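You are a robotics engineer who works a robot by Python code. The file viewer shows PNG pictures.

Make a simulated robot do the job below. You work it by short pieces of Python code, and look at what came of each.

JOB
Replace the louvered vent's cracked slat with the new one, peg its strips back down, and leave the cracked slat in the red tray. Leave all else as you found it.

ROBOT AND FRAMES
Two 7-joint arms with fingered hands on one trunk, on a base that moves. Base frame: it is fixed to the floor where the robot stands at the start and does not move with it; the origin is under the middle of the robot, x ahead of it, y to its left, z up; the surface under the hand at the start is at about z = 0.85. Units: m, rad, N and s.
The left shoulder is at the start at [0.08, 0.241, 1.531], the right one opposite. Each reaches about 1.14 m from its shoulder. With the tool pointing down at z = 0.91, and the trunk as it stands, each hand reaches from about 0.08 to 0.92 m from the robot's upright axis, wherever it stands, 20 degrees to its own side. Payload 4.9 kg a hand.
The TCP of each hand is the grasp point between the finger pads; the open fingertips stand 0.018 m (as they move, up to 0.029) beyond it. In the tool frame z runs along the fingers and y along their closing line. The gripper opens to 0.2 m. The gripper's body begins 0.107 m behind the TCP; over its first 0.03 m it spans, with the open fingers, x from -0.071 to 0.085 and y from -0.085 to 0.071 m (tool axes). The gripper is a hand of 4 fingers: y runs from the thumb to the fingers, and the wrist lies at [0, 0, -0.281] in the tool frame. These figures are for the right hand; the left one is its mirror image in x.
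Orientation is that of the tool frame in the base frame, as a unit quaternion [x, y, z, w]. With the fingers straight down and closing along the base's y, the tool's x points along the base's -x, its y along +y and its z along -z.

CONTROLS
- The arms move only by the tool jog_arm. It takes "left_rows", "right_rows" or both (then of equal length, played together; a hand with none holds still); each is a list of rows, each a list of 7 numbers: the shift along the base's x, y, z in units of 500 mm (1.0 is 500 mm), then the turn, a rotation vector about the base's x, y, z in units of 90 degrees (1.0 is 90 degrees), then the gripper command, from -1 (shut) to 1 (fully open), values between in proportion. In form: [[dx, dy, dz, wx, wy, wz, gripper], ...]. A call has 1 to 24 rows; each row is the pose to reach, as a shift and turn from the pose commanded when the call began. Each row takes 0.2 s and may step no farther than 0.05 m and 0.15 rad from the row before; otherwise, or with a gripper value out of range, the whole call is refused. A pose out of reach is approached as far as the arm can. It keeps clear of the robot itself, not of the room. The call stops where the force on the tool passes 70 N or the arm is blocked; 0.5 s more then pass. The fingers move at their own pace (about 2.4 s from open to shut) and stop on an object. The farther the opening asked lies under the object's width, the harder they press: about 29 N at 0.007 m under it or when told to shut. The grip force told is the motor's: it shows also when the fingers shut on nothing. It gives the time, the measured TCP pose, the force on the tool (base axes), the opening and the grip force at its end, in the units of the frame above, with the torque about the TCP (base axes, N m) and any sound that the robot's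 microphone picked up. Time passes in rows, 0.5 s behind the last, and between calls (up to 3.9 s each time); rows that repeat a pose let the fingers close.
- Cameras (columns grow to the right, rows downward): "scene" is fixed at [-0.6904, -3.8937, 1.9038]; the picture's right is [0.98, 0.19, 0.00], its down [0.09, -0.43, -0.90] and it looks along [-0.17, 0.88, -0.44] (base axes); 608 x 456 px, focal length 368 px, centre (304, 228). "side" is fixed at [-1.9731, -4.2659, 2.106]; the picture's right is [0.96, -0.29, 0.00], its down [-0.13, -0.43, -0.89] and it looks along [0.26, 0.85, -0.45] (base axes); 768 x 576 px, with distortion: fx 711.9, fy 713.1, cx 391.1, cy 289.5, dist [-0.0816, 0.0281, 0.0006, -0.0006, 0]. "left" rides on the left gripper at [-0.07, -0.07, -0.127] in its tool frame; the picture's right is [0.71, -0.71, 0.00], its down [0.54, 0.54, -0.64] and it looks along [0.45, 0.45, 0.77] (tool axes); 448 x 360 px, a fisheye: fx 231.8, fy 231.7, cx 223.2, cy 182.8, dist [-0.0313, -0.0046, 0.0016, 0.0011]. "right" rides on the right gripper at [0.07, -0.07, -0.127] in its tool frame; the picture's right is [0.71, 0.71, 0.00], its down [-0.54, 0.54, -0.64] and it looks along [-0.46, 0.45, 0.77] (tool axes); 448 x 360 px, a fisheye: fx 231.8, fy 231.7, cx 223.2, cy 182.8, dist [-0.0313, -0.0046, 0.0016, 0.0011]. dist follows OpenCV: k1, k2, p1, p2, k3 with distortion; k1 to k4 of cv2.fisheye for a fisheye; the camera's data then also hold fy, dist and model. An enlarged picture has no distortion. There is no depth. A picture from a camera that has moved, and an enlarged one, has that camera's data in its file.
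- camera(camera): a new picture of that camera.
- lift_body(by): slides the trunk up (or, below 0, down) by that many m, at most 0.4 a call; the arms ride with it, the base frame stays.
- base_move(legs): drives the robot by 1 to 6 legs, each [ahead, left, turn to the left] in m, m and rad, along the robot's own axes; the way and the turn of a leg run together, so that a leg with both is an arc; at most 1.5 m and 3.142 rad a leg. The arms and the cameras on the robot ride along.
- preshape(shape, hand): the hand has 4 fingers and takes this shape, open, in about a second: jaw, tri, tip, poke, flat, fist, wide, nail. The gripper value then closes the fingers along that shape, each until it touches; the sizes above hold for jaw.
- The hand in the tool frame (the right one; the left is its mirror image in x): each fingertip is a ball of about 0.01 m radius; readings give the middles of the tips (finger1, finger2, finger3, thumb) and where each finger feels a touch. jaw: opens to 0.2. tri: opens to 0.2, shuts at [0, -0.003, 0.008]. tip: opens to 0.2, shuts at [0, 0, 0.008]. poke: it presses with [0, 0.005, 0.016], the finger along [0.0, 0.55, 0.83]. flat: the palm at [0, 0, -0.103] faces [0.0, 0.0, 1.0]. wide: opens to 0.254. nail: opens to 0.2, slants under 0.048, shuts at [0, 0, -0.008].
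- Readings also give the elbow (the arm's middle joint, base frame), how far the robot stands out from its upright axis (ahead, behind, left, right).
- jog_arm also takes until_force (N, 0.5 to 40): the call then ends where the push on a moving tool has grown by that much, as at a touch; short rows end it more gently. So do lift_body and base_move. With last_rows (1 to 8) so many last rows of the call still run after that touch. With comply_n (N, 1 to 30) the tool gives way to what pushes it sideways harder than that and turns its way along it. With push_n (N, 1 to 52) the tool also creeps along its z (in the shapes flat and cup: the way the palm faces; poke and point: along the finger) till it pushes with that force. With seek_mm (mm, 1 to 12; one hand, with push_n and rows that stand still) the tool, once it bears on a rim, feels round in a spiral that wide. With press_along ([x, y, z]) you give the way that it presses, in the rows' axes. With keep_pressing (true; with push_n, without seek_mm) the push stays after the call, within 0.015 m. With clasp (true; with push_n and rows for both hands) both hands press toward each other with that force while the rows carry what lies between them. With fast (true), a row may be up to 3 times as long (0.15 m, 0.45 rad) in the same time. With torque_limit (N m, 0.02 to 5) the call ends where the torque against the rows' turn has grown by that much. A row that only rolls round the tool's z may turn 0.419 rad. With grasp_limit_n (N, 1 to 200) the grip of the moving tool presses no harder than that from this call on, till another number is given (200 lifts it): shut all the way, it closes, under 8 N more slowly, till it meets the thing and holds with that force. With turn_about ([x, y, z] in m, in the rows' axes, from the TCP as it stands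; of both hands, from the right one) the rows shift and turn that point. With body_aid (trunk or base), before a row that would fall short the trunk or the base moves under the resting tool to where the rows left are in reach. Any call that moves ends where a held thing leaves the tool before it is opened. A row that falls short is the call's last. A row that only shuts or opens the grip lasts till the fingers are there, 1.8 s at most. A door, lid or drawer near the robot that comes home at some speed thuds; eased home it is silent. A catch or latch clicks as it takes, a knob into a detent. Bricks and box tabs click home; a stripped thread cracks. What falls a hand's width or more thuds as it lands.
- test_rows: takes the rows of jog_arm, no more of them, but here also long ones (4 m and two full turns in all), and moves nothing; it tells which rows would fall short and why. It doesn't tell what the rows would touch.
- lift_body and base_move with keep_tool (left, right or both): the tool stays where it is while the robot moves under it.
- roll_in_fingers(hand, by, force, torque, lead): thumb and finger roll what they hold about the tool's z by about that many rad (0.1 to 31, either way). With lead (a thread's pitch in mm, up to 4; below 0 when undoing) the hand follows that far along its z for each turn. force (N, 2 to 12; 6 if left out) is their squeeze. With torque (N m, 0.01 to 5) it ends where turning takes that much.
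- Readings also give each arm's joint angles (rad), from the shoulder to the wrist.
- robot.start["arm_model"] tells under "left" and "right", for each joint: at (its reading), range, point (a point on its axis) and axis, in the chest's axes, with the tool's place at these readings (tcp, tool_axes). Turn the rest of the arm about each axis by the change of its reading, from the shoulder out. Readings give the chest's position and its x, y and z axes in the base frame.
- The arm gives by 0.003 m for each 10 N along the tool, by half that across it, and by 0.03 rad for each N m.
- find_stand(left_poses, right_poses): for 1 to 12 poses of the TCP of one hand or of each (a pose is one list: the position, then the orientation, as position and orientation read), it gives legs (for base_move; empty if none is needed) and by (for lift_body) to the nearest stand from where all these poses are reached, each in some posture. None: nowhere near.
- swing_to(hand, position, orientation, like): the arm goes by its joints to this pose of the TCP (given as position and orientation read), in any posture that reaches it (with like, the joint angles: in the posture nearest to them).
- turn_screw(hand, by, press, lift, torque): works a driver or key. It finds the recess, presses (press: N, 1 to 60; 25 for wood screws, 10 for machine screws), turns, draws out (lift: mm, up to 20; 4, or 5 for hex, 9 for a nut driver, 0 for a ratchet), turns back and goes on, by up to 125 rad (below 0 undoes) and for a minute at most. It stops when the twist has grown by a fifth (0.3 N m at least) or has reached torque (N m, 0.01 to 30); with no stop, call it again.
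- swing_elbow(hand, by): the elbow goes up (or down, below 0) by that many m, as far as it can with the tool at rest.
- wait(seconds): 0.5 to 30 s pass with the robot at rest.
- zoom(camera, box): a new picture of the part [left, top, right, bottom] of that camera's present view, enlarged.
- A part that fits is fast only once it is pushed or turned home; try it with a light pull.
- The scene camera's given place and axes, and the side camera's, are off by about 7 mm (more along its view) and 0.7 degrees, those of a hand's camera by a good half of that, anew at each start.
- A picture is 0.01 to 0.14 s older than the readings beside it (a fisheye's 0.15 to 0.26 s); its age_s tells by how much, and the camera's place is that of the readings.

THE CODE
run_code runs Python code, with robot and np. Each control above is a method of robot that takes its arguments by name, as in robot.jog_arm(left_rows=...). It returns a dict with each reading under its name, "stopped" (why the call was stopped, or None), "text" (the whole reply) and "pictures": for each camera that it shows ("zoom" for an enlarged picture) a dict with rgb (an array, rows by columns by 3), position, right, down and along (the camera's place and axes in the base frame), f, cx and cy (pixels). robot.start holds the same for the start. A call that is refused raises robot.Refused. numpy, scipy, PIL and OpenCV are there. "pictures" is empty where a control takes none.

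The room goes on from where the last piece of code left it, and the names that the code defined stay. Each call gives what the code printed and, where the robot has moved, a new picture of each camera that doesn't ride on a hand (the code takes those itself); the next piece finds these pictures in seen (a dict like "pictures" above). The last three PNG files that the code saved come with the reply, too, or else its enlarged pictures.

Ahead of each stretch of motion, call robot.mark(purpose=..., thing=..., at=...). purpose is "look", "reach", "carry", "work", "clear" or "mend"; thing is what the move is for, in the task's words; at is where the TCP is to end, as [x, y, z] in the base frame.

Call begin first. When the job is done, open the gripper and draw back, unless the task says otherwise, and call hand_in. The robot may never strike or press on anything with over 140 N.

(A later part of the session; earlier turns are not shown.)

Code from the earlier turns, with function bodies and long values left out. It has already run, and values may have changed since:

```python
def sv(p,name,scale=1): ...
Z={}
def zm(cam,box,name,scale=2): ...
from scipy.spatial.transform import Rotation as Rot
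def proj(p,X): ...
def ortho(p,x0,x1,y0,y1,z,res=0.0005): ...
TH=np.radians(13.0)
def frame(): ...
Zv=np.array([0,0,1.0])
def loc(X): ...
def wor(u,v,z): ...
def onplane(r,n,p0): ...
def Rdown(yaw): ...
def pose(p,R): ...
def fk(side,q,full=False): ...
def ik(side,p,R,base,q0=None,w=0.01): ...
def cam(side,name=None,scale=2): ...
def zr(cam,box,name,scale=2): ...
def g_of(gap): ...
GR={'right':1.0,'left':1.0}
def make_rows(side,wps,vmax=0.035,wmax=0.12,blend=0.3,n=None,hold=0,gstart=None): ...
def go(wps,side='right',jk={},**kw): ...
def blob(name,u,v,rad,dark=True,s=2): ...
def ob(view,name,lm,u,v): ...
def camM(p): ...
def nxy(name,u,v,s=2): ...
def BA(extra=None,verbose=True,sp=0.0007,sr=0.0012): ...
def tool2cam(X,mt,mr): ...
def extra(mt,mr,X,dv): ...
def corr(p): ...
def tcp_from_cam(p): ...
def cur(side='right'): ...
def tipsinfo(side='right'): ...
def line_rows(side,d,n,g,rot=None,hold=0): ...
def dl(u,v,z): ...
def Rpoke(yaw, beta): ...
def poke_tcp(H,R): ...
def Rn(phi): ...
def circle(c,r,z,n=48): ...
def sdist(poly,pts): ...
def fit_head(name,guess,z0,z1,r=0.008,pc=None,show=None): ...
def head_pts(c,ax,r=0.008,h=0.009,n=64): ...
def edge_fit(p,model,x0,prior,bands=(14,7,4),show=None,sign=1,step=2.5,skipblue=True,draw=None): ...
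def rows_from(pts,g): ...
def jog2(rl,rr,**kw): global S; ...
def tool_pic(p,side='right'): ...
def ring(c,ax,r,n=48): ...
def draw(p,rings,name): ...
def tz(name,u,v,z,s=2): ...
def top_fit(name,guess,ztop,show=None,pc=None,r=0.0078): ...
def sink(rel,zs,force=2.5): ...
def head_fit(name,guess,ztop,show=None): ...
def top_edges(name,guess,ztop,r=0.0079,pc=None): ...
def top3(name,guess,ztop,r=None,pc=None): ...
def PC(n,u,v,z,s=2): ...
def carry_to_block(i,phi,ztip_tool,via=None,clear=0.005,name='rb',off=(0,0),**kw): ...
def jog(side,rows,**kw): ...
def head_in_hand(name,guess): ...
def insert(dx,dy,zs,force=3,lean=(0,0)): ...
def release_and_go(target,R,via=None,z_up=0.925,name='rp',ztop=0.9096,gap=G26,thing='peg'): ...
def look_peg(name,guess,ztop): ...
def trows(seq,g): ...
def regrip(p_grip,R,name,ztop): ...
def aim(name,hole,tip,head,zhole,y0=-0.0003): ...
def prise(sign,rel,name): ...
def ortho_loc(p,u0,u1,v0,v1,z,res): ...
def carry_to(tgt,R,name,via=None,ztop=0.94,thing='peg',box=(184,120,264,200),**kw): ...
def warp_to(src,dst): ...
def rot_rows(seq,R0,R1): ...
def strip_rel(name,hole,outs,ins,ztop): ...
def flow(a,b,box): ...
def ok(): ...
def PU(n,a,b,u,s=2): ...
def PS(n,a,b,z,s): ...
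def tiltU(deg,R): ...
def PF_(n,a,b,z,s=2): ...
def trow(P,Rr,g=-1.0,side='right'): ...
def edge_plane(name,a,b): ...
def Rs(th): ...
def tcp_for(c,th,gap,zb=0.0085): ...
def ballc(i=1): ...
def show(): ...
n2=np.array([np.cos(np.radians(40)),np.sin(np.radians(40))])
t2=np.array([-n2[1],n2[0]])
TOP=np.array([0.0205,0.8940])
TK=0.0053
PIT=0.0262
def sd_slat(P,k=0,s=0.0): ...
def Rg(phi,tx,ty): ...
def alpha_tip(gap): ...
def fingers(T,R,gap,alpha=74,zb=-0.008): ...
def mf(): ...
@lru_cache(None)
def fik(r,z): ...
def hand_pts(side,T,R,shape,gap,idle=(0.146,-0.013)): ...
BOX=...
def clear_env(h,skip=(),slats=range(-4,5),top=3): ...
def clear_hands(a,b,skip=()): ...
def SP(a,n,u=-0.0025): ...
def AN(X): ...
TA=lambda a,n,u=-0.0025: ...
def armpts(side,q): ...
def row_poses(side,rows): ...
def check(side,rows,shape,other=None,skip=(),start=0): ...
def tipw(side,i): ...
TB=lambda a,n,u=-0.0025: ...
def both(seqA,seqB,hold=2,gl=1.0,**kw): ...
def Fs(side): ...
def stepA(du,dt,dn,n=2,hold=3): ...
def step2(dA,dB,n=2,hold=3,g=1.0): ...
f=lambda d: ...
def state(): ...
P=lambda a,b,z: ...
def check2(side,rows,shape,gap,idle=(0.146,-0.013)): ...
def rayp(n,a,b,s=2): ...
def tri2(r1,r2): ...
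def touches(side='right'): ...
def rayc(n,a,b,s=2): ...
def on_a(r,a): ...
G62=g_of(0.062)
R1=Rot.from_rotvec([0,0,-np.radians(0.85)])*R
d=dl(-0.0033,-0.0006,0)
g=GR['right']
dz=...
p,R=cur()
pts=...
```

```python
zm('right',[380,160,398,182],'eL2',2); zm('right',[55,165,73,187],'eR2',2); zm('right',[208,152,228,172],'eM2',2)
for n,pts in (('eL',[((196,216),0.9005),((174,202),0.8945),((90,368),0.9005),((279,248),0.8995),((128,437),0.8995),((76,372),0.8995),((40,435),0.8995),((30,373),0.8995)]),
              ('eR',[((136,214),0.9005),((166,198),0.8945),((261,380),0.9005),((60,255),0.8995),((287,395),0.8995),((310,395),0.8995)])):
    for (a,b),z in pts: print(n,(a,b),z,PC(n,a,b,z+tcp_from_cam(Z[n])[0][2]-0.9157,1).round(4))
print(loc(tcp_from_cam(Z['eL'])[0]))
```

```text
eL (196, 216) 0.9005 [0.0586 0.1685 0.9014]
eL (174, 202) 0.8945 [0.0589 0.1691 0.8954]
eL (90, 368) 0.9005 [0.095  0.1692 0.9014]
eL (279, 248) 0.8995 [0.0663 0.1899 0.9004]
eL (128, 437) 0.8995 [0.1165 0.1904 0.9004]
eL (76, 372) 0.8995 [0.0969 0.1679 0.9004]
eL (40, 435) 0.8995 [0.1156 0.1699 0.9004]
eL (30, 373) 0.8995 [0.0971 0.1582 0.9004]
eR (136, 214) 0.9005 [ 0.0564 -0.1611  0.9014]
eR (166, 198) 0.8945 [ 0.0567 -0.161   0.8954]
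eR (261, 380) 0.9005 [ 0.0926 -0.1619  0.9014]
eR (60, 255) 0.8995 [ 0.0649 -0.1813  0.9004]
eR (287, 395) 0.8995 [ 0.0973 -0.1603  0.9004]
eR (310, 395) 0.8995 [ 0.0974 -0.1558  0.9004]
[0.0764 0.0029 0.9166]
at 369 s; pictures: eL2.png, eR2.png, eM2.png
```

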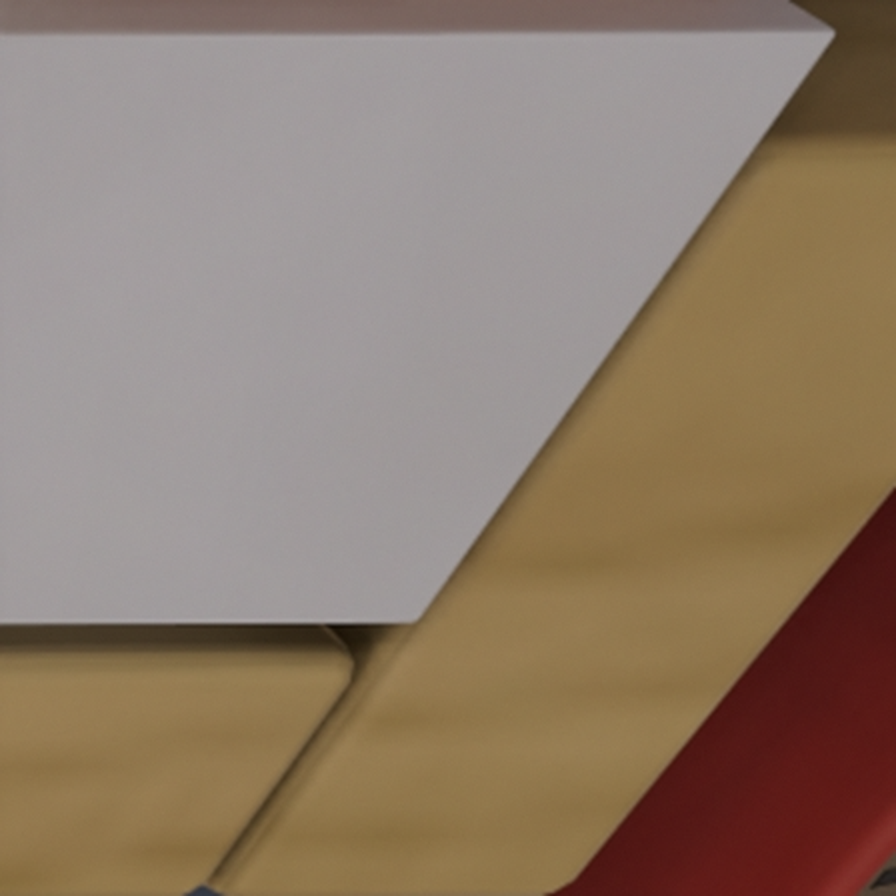

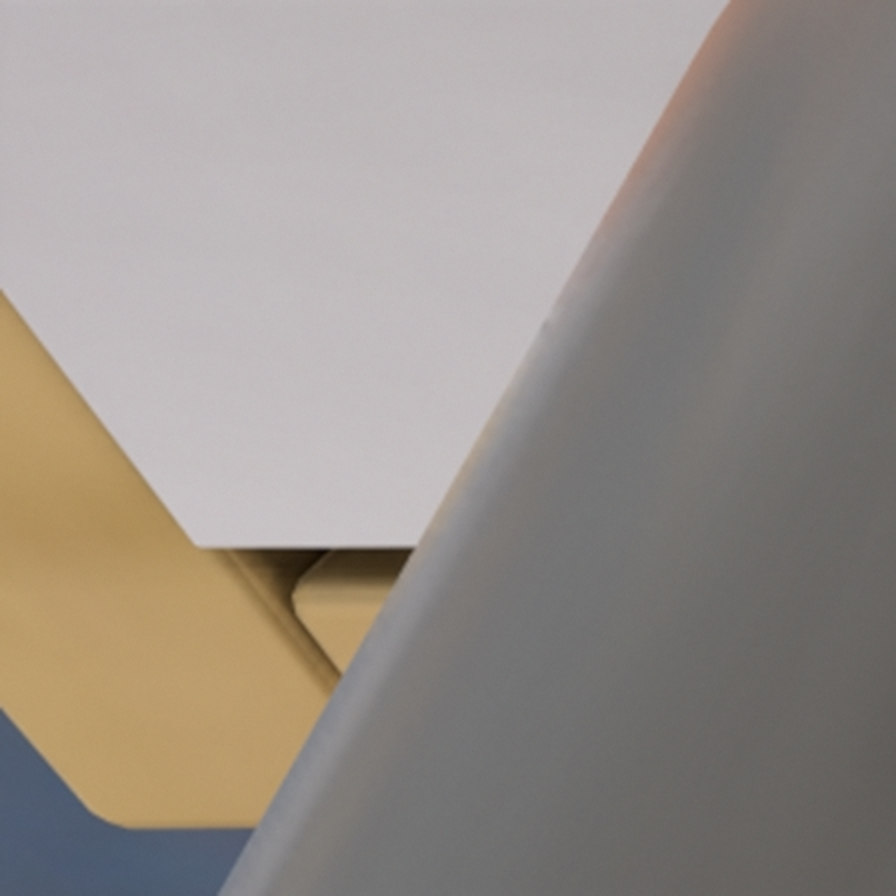

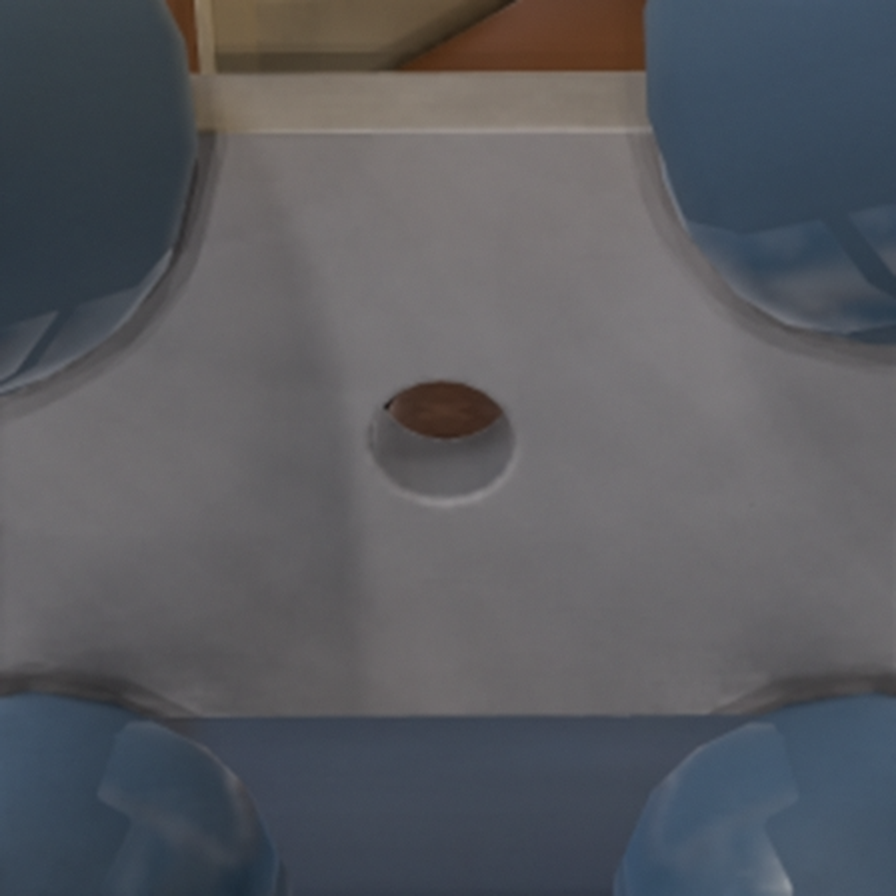

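```python
for n,pts in (('eL2',[((835,33),0.9005),((415,622),0.9005),((100,623),0.9005),((100,645),0.8990),((100,660),0.8995),((352,665),0.8995),((215,880),0.8995),((570,885),0.8995)]),
              ('eR2',[((198,546),0.9005),((380,546),0.9005),((350,585),0.8990),((350,603),0.8995),((295,600),0.8995),((200,828),0.8993),((100,815),0.8993)]),
              ('eM2',[((442,442),0.9005),((368,440),0.9005),((517,440),0.9005),((442,380),0.9005),((442,505),0.9005),((442,437),0.8945),((442,132),0.9005),((442,72),0.8945),((442,716),0.9005)])):
    for (a,b),z in pts: print(n,(a,b),z,PC(n,a,b,z+tcp_from_cam(Z[n])[0][2]-0.9157,2).round(4))
print([k for k in Z.keys()])
```

```text
eL2 (835, 33) 0.9005 [0.0587 0.1686 0.9014]
eL2 (415, 622) 0.9005 [0.0949 0.1688 0.9014]
eL2 (100, 623) 0.9005 [0.0948 0.1516 0.9014]
eL2 (100, 645) 0.899 [0.0976 0.1539 0.8999]
eL2 (100, 660) 0.8995 [0.0983 0.154  0.9004]
eL2 (352, 665) 0.8995 [0.0988 0.1681 0.9004]
eL2 (215, 880) 0.8995 [0.1153 0.1691 0.9004]
eL2 (570, 885) 0.8995 [0.1159 0.1901 0.9004]
eR2 (198, 546) 0.9005 [ 0.0928 -0.1619  0.9014]
eR2 (380, 546) 0.9005 [ 0.0929 -0.1519  0.9014]
eR2 (350, 585) 0.899 [ 0.0969 -0.1569  0.8999]
eR2 (350, 603) 0.8995 [ 0.0978 -0.1571  0.9004]
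eR2 (295, 600) 0.8995 [ 0.0975 -0.16    0.9004]
eR2 (200, 828) 0.8993 [ 0.1154 -0.1764  0.9002]
eR2 (100, 815) 0.8993 [ 0.1143 -0.1817  0.9002]
eM2 (442, 442) 0.9005 [0.0757 0.003  0.9014]
eM2 (368, 440) 0.9005 [ 0.0755 -0.0007  0.9014]
eM2 (517, 440) 0.9005 [0.0756 0.0069 0.9014]
eM2 (442, 380) 0.9005 [0.0719 0.0031 0.9014]
eM2 (442, 505) 0.9005 [0.0797 0.0029 0.9014]
eM2 (442, 437) 0.8945 [0.0795 0.0028 0.8954]
eM2 (442, 132) 0.9005 [0.0577 0.0035 0.9014]
eM2 (442, 72) 0.8945 [0.0578 0.0034 0.8954]
eM2 (442, 716) 0.9005 [0.0939 0.0025 0.9014]
['r_a', 'r_b', 'r_c', 'r_d', 'l_a', 's_a', 'l_b', 'l_c', 'r_e', 's_b', 's_c', 'c_a', 'c_b', 'R1', 'L1', 'r1_sheet', 'r1_block', 'r1_far', 'sh1', 'sh2', 'r1_farL', 'R2', 'r2_a', 's2', 'r2_b', 'r2_c', 'r3_a', 's3', 'r4_a', 's4', 'R5', 'r5_a', 's5', 'r5_b', 'r5_c', 'r5_d', 'r6_a', 's6', 'r7_a', 's7', 'r8_a', 's8', 'r9_a', 's9', 's10', 's10b', 'L10', 'L11', 's11', 'r11', 'l11_a', 'l11_b', 'l11_c', 's12', 'r13', 's13', 'r14', 's14', 'r15', 'r16', 'r17', 's17', 'r18', 's18', 'r19', 's19', 'l19', 'r20', 'R20', 'r21', 'r22', 'r23', 'r24', 'r25', 'r26', 'r27', 'R27', 's28', 's29', 'r29', 's30', 'r31', 's31', 's32', 'r32', 'r33', 'r34', 'r35', 's36', 'r36', 's37', 'r38', 's38', 's39', 'r39', 's40', 'r40', 'r41', 's42', 'r42', 'r43', 'r44', 'r45', 'R45', 's45', 's46', 's47', 'r47', 's48', 'r49', 'r50', 'R50', 's50', 'r50b', 's51', 'r52', 'r53', 'r54', 's54', 'r55', 's55', 's56', 'r57', 's57', 's58', 'r59', 's59', 's60', 'r60', 'r61', 'r61z', 's61', 's61b', 'r62z', 's62', 'r63z', 's63', 's64', 'r65z', 's65', 'r66a', 'r66z', 's66', 'r67z', 'r68z', 's68', 's69', 'r69', 'c69', 'r70', 's70', 'r70a', 's70b', 's70c', 'r71', 's71', 'r72', 's72', 'r73a', 'r73', 's73', 'r74', 's74', 'r75', 's75', 'c75', 'r75a', 'r75b', 'r76', 's76', 'r77', 's77', 'r77a',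 'r77b', 'r78', 's78', 'c78', 'r79', 's79', 'r80', 's80', 'r81', 's81', 'r82a', 'r82', 's82', 'r83', 's83', 'r84', 's84', 'r85', 's85', 'r86', 's86', 'r87', 'r88', 's88', 's89', 'r90', 's90', 'r91', 's91', 'r92', 'r93', 'r94', 's94', 'r95', 'r96', 'r97', 'r98', 's98', 'a1', 'a2', 'a3', 'b1', 'b2', 'b3', 'a4', 'a5', 'n1', 'n2', 'n3', 'f1', 'f2', 'f3', 'r0', 's0', 'eL', 'eR', 'r1', 's1', 'eM', 'eL2', 'eR2', 'eM2']
at 369 s; pictures: none, as the robot has not moved
```

```python
p,R=cur()
R1=Rot.from_rotvec([0,0,np.radians(0.25)])*R
d=dl(0.0017,0.0,0)
robot.mark(purpose='carry',thing='far strip',at=list(p+d))
g=GR['right']
jog('right',rot_rows([(d*0.6,0.6,g),(d,1,g),(d,1,g),(d,1,g)],R,R1)); touches()
zm('right',[368,135,404,182],'eL3',2); zm('right',[42,140,80,187],'eR3',2); zm('right',[208,152,228,172],'eM3',2)
```

```text
t 370.3 | stop None | cmd [0.0786 0.0023 0.9162] read [0.078  0.002  0.9156] avg [0.0786 0.0022 0.9166] zax [-0.    -0.004] yaw -45.88 F [ 1.  -0.1  0.1] gap 0.0439 gf 6.8
  touch [[0.0601, 0.0243, 0.8972], [0.0958, 0.0233, 0.8975], [0.0958, -0.0184, 0.8978], [0.0604, -0.0221, 0.8981]]
at 370 s; pictures: scene, side, eL3.png, eR3.png, eM3.png
```

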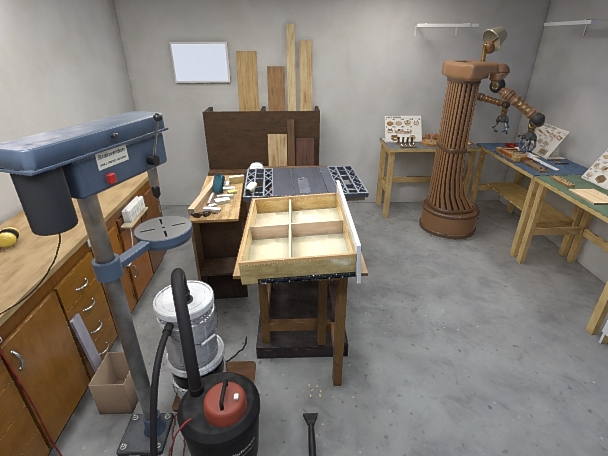

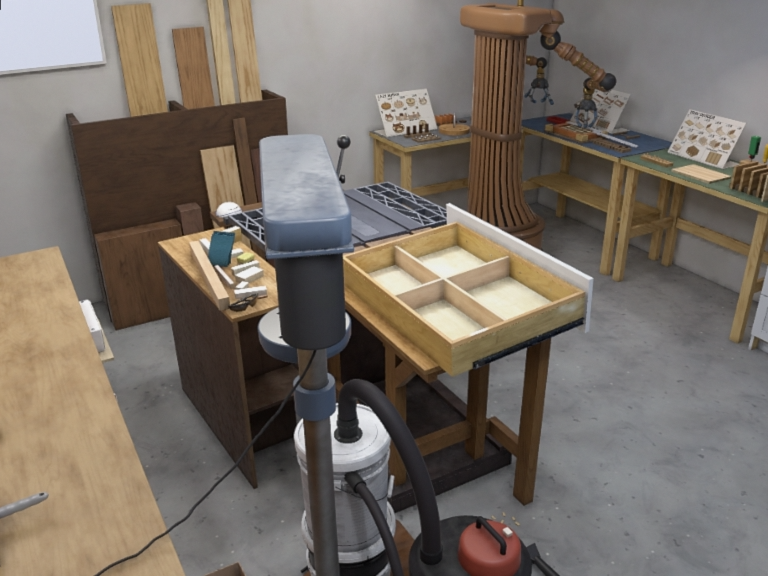

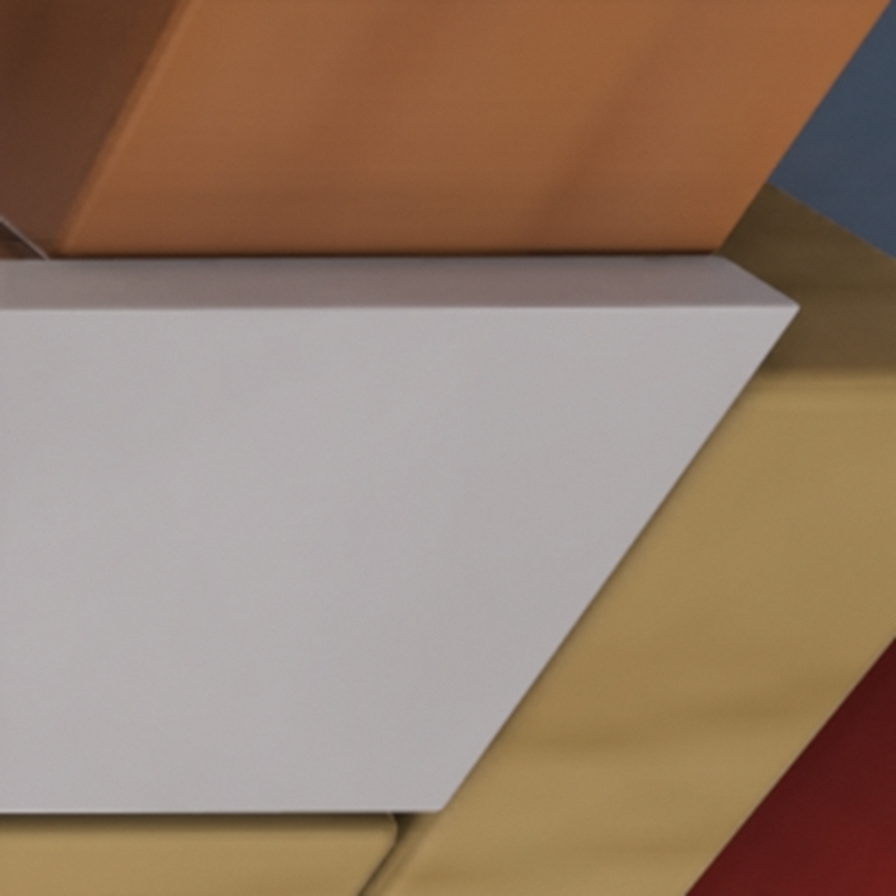

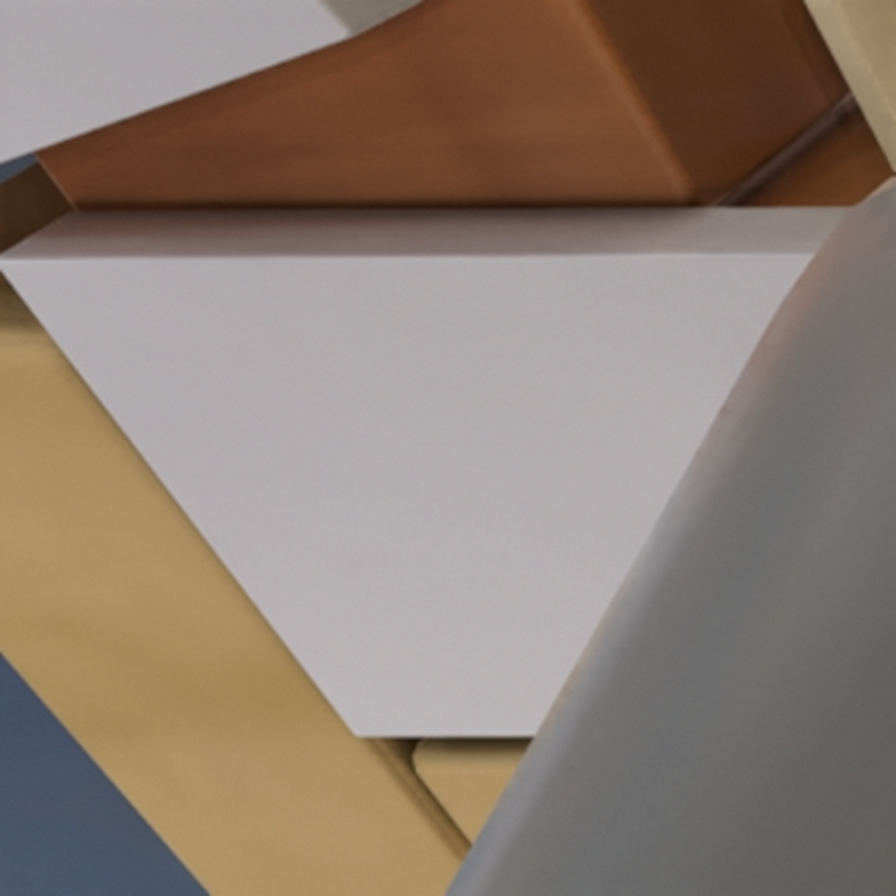

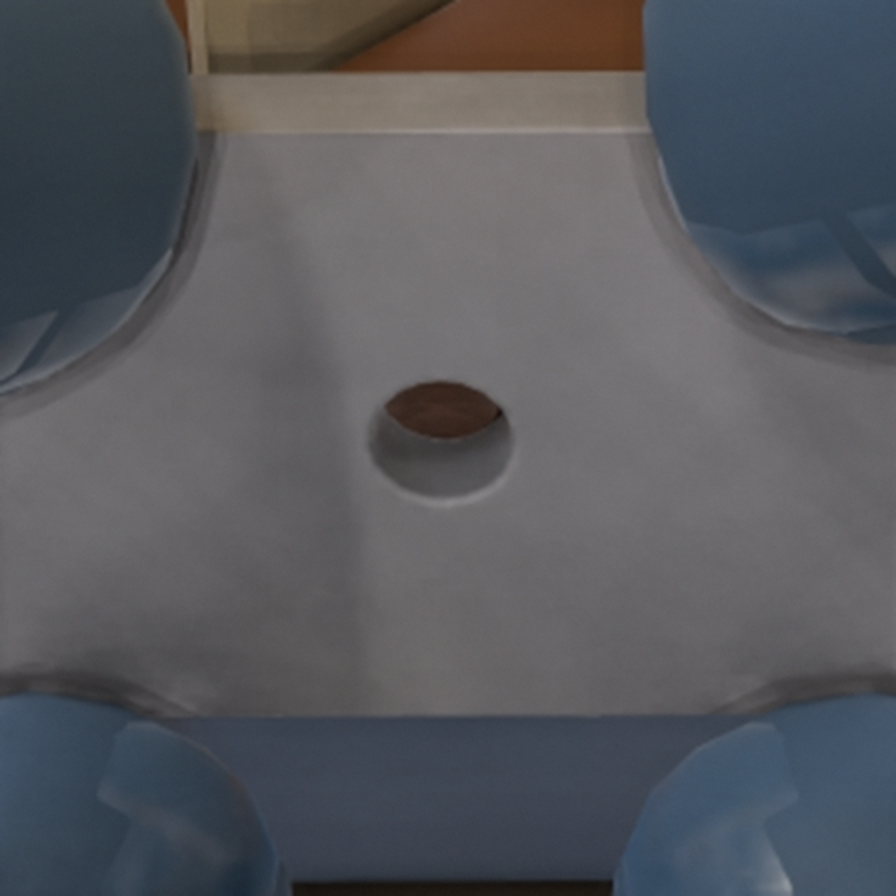

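```python
zm('right',[0,75,85,175],'nA',2); zm('side',[584,124,630,158],'nS',1); 
a=robot.zoom(camera='scene',box=[505,135,565,180])['pictures']['zoom']; Z['nC']=a; sv(a,'nC.png',1)
print(BOX)
```

```text
{'table': ([-0.15, -0.57, 0.8], [0.6, 0.8, 0.85]), 'plate': ([-0.14, -0.2, 0.85], [0.135, 0.2, 0.8625]), 'nstile': ([-0.103, -0.161, 0.86], [-0.067, 0.168, 0.8965]), 'fstile': ([0.062, -0.161, 0.86], [0.098, 0.168, 0.8965]), 'rrail': ([-0.1, -0.161, 0.86], [0.1, -0.126, 0.8965]), 'lrail': ([-0.1, 0.132, 0.86], [0.1, 0.168, 0.8965]), 'fstrip': ([0.076, -0.176, 0.8995], [0.112, 0.153, 0.9035]), 'ramp': ([0.005, -0.2, 0.895], [0.06, -0.12, 0.905]), 'cbNL': ([-0.125, 0.12, 0.86], [-0.065, 0.186, 0.8995]), 'cbNR': ([-0.125, -0.184, 0.86], [-0.065, -0.12, 0.8995]), 'cbFL': ([0.06, 0.12, 0.86], [0.119, 0.186, 0.8995]), 'cbFR': ([0.06, -0.184, 0.86], [0.119, -0.12, 0.8995]), 'block': ([0.155, -0.045, 0.85], [0.19, 0.175, 0.885]), 'tray': ([0.101, 0.237, 0.85], [0.185, 0.437, 0.88])}
at 370 s; pictures: nA.png, nS.png, nC.png
```

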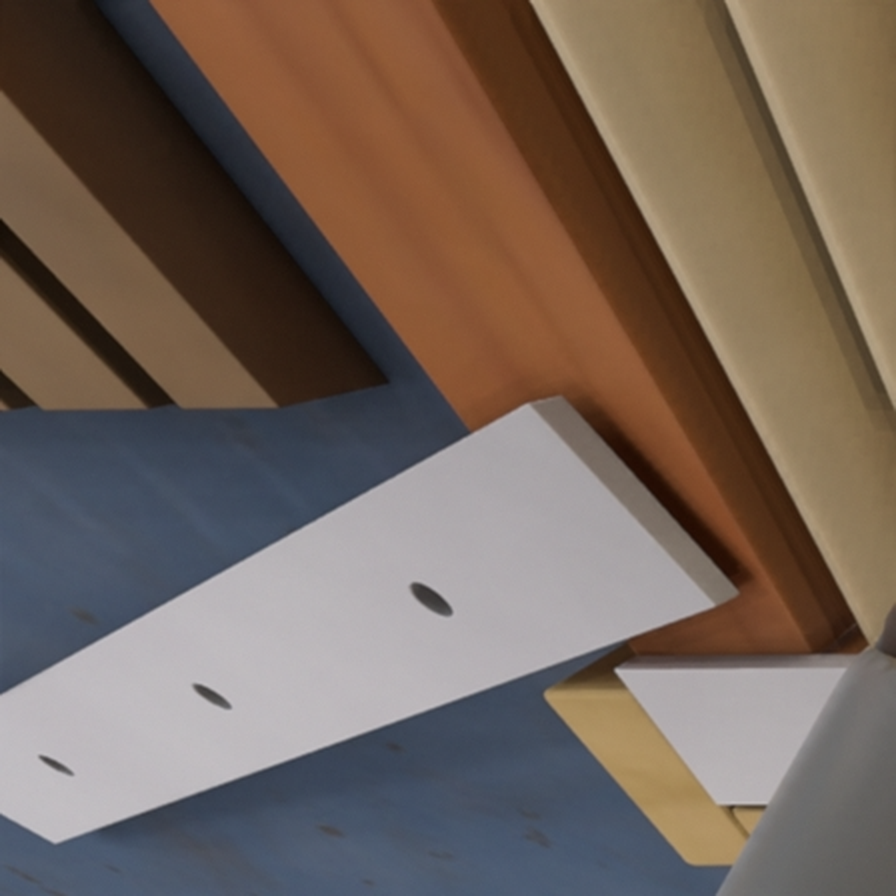

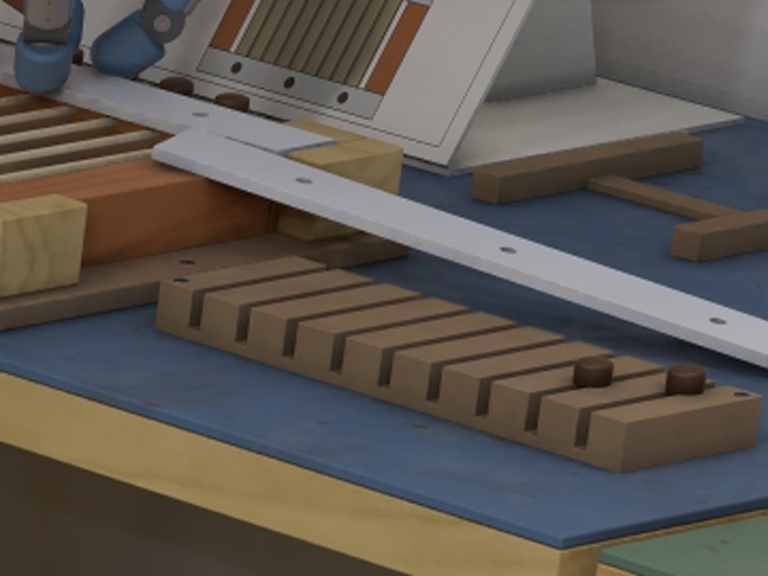

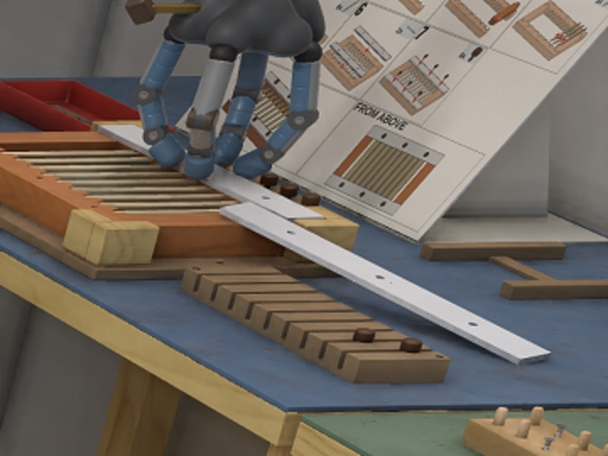

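```python
from scipy.optimize import least_squares
def Wp(X): return np.array([wor(*x) for x in np.atleast_2d(X)])
def strip_pts(x,Q): # x: centre u,v,z (mid-plane), rotvec in local axes ; Q strip coords (a across, b along, c up)
    return x[:3]+Rot.from_rotvec(x[3:6]).apply(Q)
def fit_strip(obs,x0,extra=None):
    def res(x):
        r=[]
        for n,s,q,px in obs:
            p=corr(Z[n]); uv=proj(p,Wp(strip_pts(x,np.array([q]))))[0]; r+=list((uv*s+0.5*(s-1)-np.array(px))/s)
        if extra: r+=list(extra(x))
        return np.array(r)
    o=least_squares(res,x0,x_scale=0.001); return o.x,o.fun
hw,hl,ht=0.018,0.165,0.003
obsA=[('nA',2,q,px) for q,px in [((-hw,hl,ht),(530,404)),((hw,hl,ht),(716,606)),((-hw,hl,-ht),(560,396)),((hw,hl,-ht),(739,594)),((0,0.1,ht),(432,599)),((0,0,ht),(212,696)),((0,-0.1,ht),(56,765)),((hw,-hl,ht),(57,843))]]
x0=np.array([0.07,-0.285,0.875,0.14,0,0.22])
x,f_=fit_strip(obsA,x0); print(x.round(4),np.degrees(x[3:]).round(1),f_.round(1))
print('corners',strip_pts(x,np.array([[a,b,-ht] for a in(-hw,hw) for b in (-hl,hl)])).round(4))
def ex(x):
    c=strip_pts(x,np.array([[a,-hl,-ht] for a in(-hw,hw)])); return [(c[:,2].min()-0.85)*1500]
x2,f_=fit_strip(obsA,x0,ex); print(x2.round(4),np.degrees(x2[3:]).round(1),f_.round(1))
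print('corners',strip_pts(x2,np.array([[a,b,-ht] for a in(-hw,hw) for b in (-hl,hl)])).round(4))
print(TOP,PIT,TK,t2,n2)
```

```text
[ 0.0778 -0.289   0.8785  0.1525 -0.0193  0.3127] [ 8.7 -1.1 17.9] [-1.8  0.5 -0.6  0.   1.6 -0.   1.  -0.9 -0.3  0.4  0.4  0.1  0.6  0.  -0.8 -0.2]
corners [[ 0.1115 -0.4491  0.8506]
 [ 0.0099 -0.1389  0.8989]
 [ 0.1458 -0.4381  0.8521]
 [ 0.0441 -0.1279  0.9005]]
[ 0.0779 -0.2893  0.8783  0.1526 -0.0205  0.3125] [ 8.7 -1.2 17.9] [-1.7  0.5 -0.8 -0.   1.6  0.1  0.8 -0.9 -0.3  0.3  0.6  0.   0.7 -0.1 -0.7 -0.4  0.6]
corners [[ 0.1116 -0.4494  0.8504]
 [ 0.01   -0.1392  0.8987]
 [ 0.1458 -0.4384  0.852 ]
 [ 0.0442 -0.1282  0.9003]]
[0.0205 0.894 ] 0.0262 0.0053 [-0.6428  0.766 ] [0.766  0.6428]
at 370 s; pictures: none, as the robot has not moved
```

```python
BOX['fstrip']=([0.062,-0.161,0.8945],[0.098,0.168,0.9005])
for k in ('nstile','fstile','rrail','lrail'): BOX[k][1][2]=0.8945
BOX['rack']=([-0.0634,-0.50,0.85],[0.0167,-0.23,0.872]); BOX.pop('ramp',None)
RL=Rot.from_rotvec([0,0,TH])
def strip_R(x): return RL*Rot.from_rotvec(x[3:6])*RL.inv()
XS=x2.copy(); XS[2]-=0.0004
Rs_=strip_R(XS); Rgr=Rs_*Rn(-45)
gp=wor(*strip_pts(XS,np.array([[0,0.0035,0.0085]]))[0]); nrm=Rs_.apply([0,0,1])
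pre=gp+nrm*0.016
print(loc(gp),loc(pre))
G76=g_of(0.076)
print(clear_env(hand_pts('right',gp,Rgr,'jaw',0.076)))
p,R=cur()
robot.mark(purpose='clear',thing='far strip',at=list(p))
d=dl(0.0005,0,0)
jog('right',rows_from([d],GR['right'])+rows_from([d],G62))
touches()
p,R=cur()
rows=make_rows('right',[(p+Zv*0.03,R,G62),(wor(0.078,-0.06,0.96),R,G76),(pre+nrm*0.03,Rgr),(pre+nrm*0.003,Rgr)],vmax=0.036)
fin=list(rows[-1]); fin[:3]=list(np.array(fin[:3])-nrm*0.003/0.5); rows+=[fin]*3
print(len(rows),robot.test_rows(right_rows=rows)['text'][:100]); check('right',rows,'jaw',start=1)
if ok():
    robot.mark(purpose='reach',thing='near strip',at=list(pre))
    jog('right',rows); cam('right','r2'); zm('side',[566,114,598,138],'s1',1); zm('right',[150,100,300,235],'r2z',2)
```

```text
[ 0.0769 -0.2873  0.8868] [ 0.0769 -0.2897  0.9026]
[(np.float64(10.3), 'x+2', 'rack'), (np.float64(12.4), 'th2', 'table'), (np.float64(36.2), 'f21', 'cbFR')]
t 371.4 | stop None | cmd [0.0791 0.0022 0.9164] read [0.078  0.0021 0.9158] avg [0.0785 0.0022 0.9168] zax [-0.    -0.004] yaw -45.88 F [-0.3 -0.7 -0.6] gap 0.0624 gf 0.0
  touch []
14 every row is in reach
right fingertips at the last pose, as now bent (base frame): [[0.795, -0.212, 
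  least clearance [(21.5, 11, 'x+2', 'rack'), (21.5, 12, 'x+2', 'rack'), (21.5, 13, 'x+2', 'rack'), (24.0, 10, 'x+2', 'rack')]
t 375.0 | stop None | cmd [ 0.0769 -0.2897  0.9026] read [ 0.0785 -0.2887  0.9017] avg [ 0.0784 -0.2889  0.9024] zax [-0.003  0.156] yaw -27.36 F [-0.2  1.8  0.2] gap 0.0764 gf 0.1
at 375 s; pictures: scene, side, r2.png, s1.png, r2z.png
```

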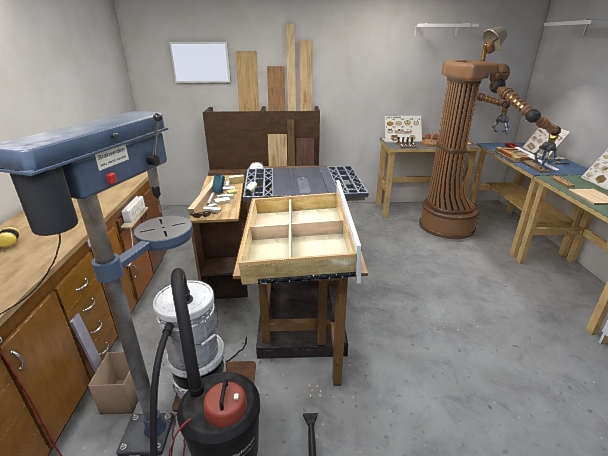

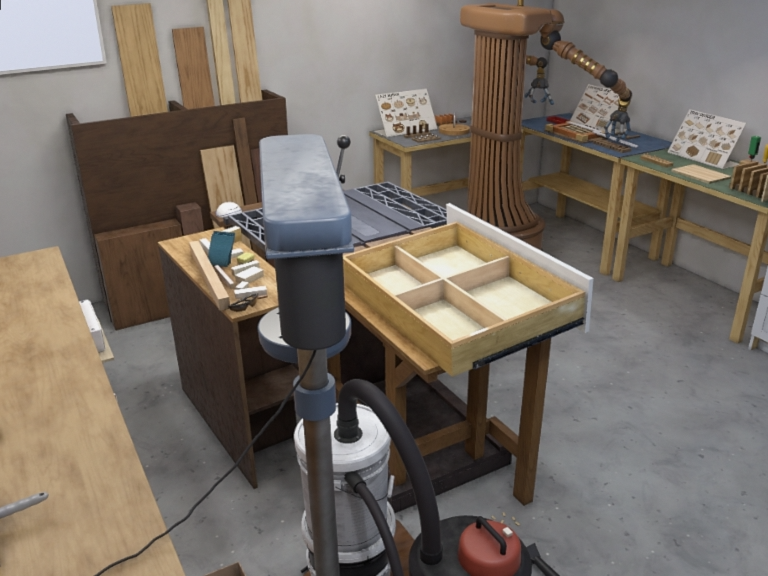

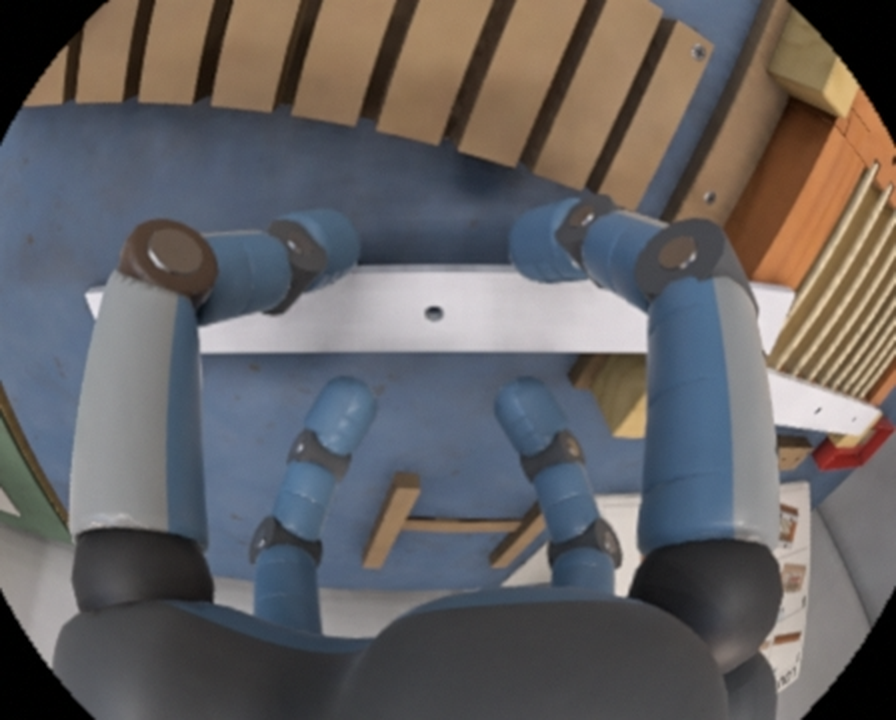

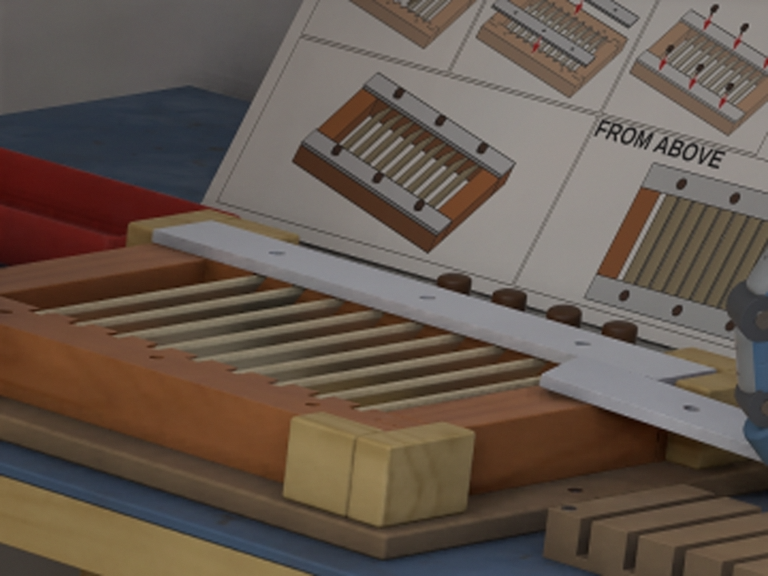

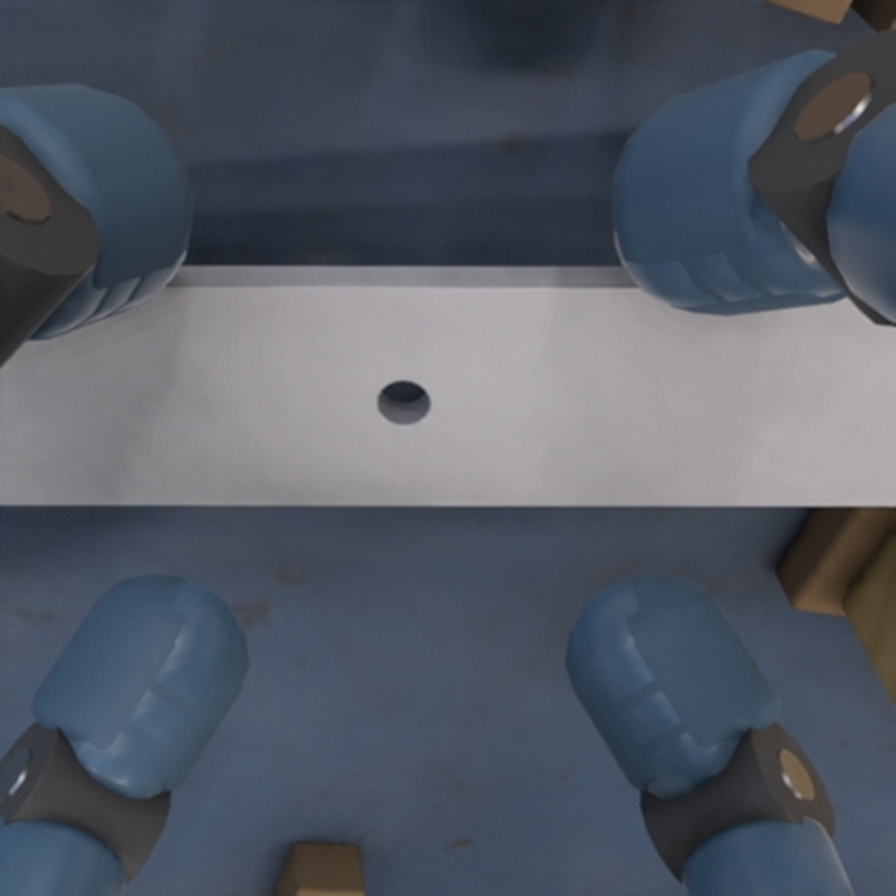

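```python
zm('right',[372,132,408,184],'r2L',2); zm('right',[36,134,66,168],'r2R',2)
```

```text
at 375 s; pictures: r2L.png, r2R.png
```

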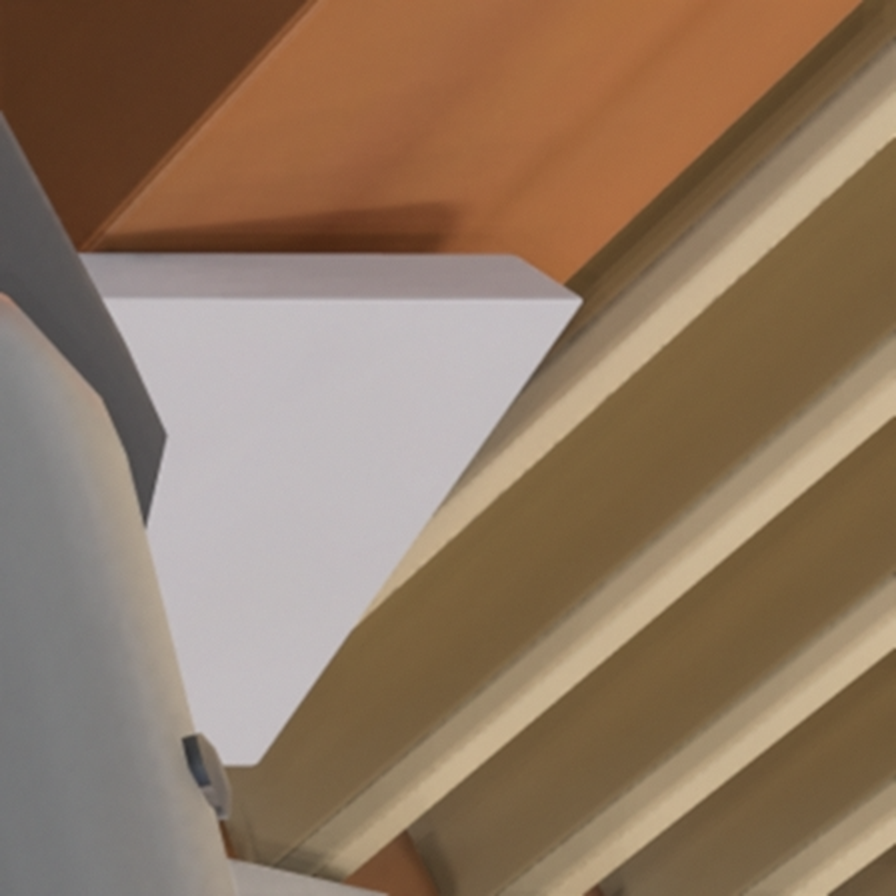

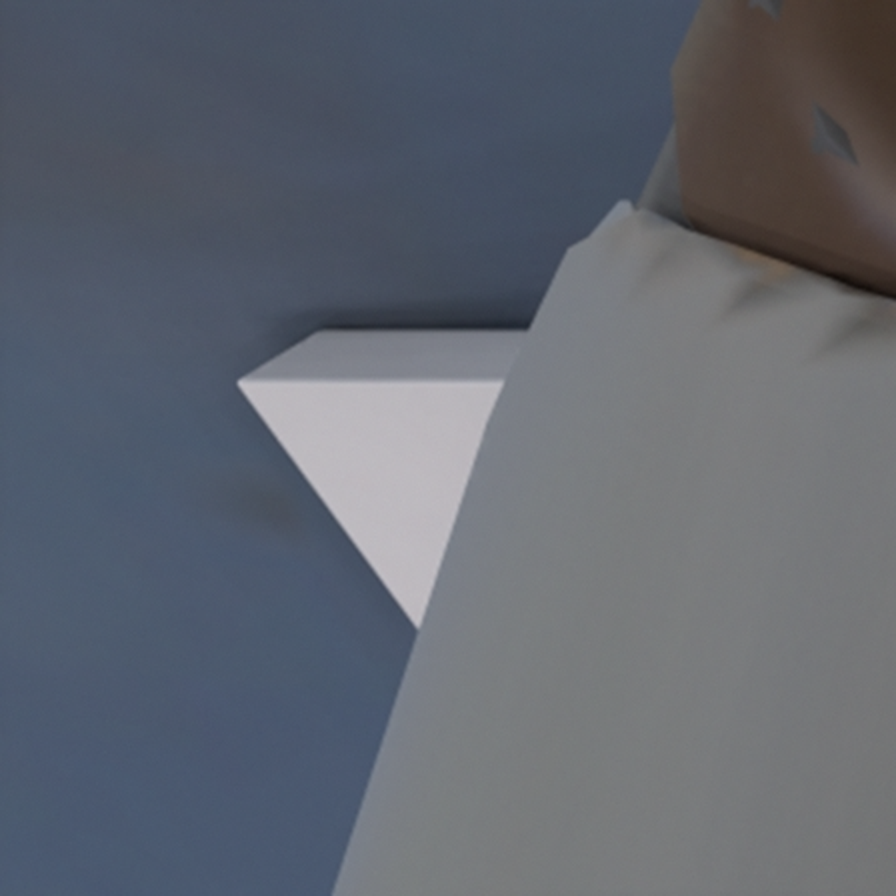

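```python
RH=(RL.inv()*Rn(-45))  # tool -> hand frame (a across, b along, c up)
def fit_rel(obs,lines,x0=(0,0,-0.02,0,0,0),roll=None):
    def pj(n,s,x,q):
        X=RH.inv().apply(strip_pts(x,np.array(q,float).reshape(-1,3))); return proj(tool_pic(Z[n]),X)*s+0.5*(s-1)
    def res(x):
        r=[]
        for n,s,q,px in obs: r+=list((pj(n,s,x,q)[0]-np.array(px))/Z[n]['f']/s*200)
        for n,s,(a,c),px in lines:
            A,B=pj(n,s,x,[(a,-0.02,c),(a,0.02,c)]); t=(B-A)/np.linalg.norm(B-A); r.append(float((t[0]*(px[1]-A[1])-t[1]*(px[0]-A[0])))/Z[n]['f']/s*200)
        if roll is not None: r.append((x[4]-roll)*10)
        return np.array(r)
    o=least_squares(res,np.array(x0,float),x_scale=0.001); print('centre mm',(o.x[:3]*1e3).round(2),'rot deg',np.degrees(o.x[3:]).round(2),'res',o.fun.round(2)); return o.x
xa=fit_rel([('r2L',2,(-hw,hl,ht),(583,300)),('r2L',2,(-hw,hl,-ht),(515,254)),('r2L',2,(hw,hl,ht),(258,765)),('r2R',2,(-hw,-hl,ht),(236,382)),('r2R',2,(-hw,-hl,-ht),(320,330)),('r2z',2,(0,0,ht),(404,402))],
   [('r2z',2,(-hw,ht),(400,286)),('r2z',2,(-hw,-ht),(400,265)),('r2z',2,(hw,ht),(400,505))])
xb=fit_rel([('eL3',2,(-hw,hl,ht),(800,307)),('eL3',2,(-hw,hl,-ht),(722,256)),('eL3',2,(hw,hl,ht),(442,811)),('eR3',2,(-hw,-hl,ht),(-2,258)),('eR3',2,(-hw,-hl,-ht),(75,210)),('eR3',2,(hw,-hl,ht),(358,736)),('eM3',2,(0,0,ht),(442,442))],
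   [('eM3',2,(-hw,ht),(442,132)),('eM3',2,(-hw,-ht),(442,72)),('eM3',2,(hw,ht),(442,716))])
```

```text
centre mm [ -1.11  -0.11 -23.51] rot deg [-0.09  0.05 -0.02] res [ 0.21 -0.11 -0.11 -0.21 -0.16  0.01 -0.11 -0.07  0.15 -0.21  0.01  0.26 -0.21 -0.05 -0.08]
centre mm [ -0.71   0.23 -18.  ] rot deg [ 0.32 -0.56  0.65] res [ 0.14 -0.02 -0.12 -0.05 -0.07  0.1  -0.2   0.03  0.11 -0.09  0.14  0.07  0.01  0.08  0.06  0.07 -0.03]
at 375 s; pictures: none, as the robot has not moved
```

```python
print('slat edge',PC('eM3',199,30,0.894+0.001).round(4),'hole',PC('eM3',442,442,0.9015).round(4))
p,R=cur()
Hh=lambda a,b,c: R.apply(RH.inv().apply([a,b,c]))
d=Hh(-0.0004,0.0030,-0.0157)
robot.mark(purpose='reach',thing='near strip',at=list(p+d))
d1=Hh(-0.0003,0.002,-0.005); d2=Hh(-0.0004,0.003,-0.012)
jog('right',rows_from([d1,d2,d,d],G76))
if ok():
    jog('right',rows_from([np.zeros(3)]*1,g_of(0.040))+rows_from([np.zeros(3)]*2,g_of(0.040)),grasp_limit_n=13); touches(); tipsinfo()
zm('right',[150,100,300,235],'r3z',2); zm('right',[380,132,416,190],'r3L',2); zm('right',[22,134,60,175],'r3R',2)
```

```text
slat edge [ 0.0588 -0.0091  0.895 ] hole [0.079  0.0025 0.9015]
t 375.9 | stop None | cmd [ 0.0764 -0.2842  0.8874] read [ 0.077  -0.2835  0.8867] avg [ 0.0769 -0.284   0.8866] zax [-0.004  0.157] yaw -27.37 F [0.6 1.1 0.3] gap 0.0764 gf 0.1
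t 377.4 | stop None | cmd [ 0.0767 -0.2841  0.887 ] read [ 0.077  -0.2837  0.8869] avg [ 0.0769 -0.2841  0.8868] zax [-0.004  0.157] yaw -27.48 F [0.5 0.4 0.2] gap 0.0515 gf 13.7
  touch [[0.0555, -0.268, 0.885], [0.0905, -0.2602, 0.8848], [0.1023, -0.2944, 0.8787], [0.0698, -0.3074, 0.8764]]
  tips [[0.0309, -0.0016, 0.0062], [-0.0039, 0.0296, 0.0054], [-0.0317, 0.004, 0.0065], [0.0, -0.0309, 0.0058]] {'left_mean force': [-0.01, 0.03, -0.18], 'right_mean force': [-0.11, -0.09, 0.22], 'right_touch': [[0.026, 0.0037, 0.0044], [-0.0016, 0.0265, 0.0057], [-0.028, 0.0011, 0.0063], [-0.0051, -0.0256, 0.0067]]}
at 377 s; pictures: scene, side, r3z.png, r3L.png, r3R.png
```

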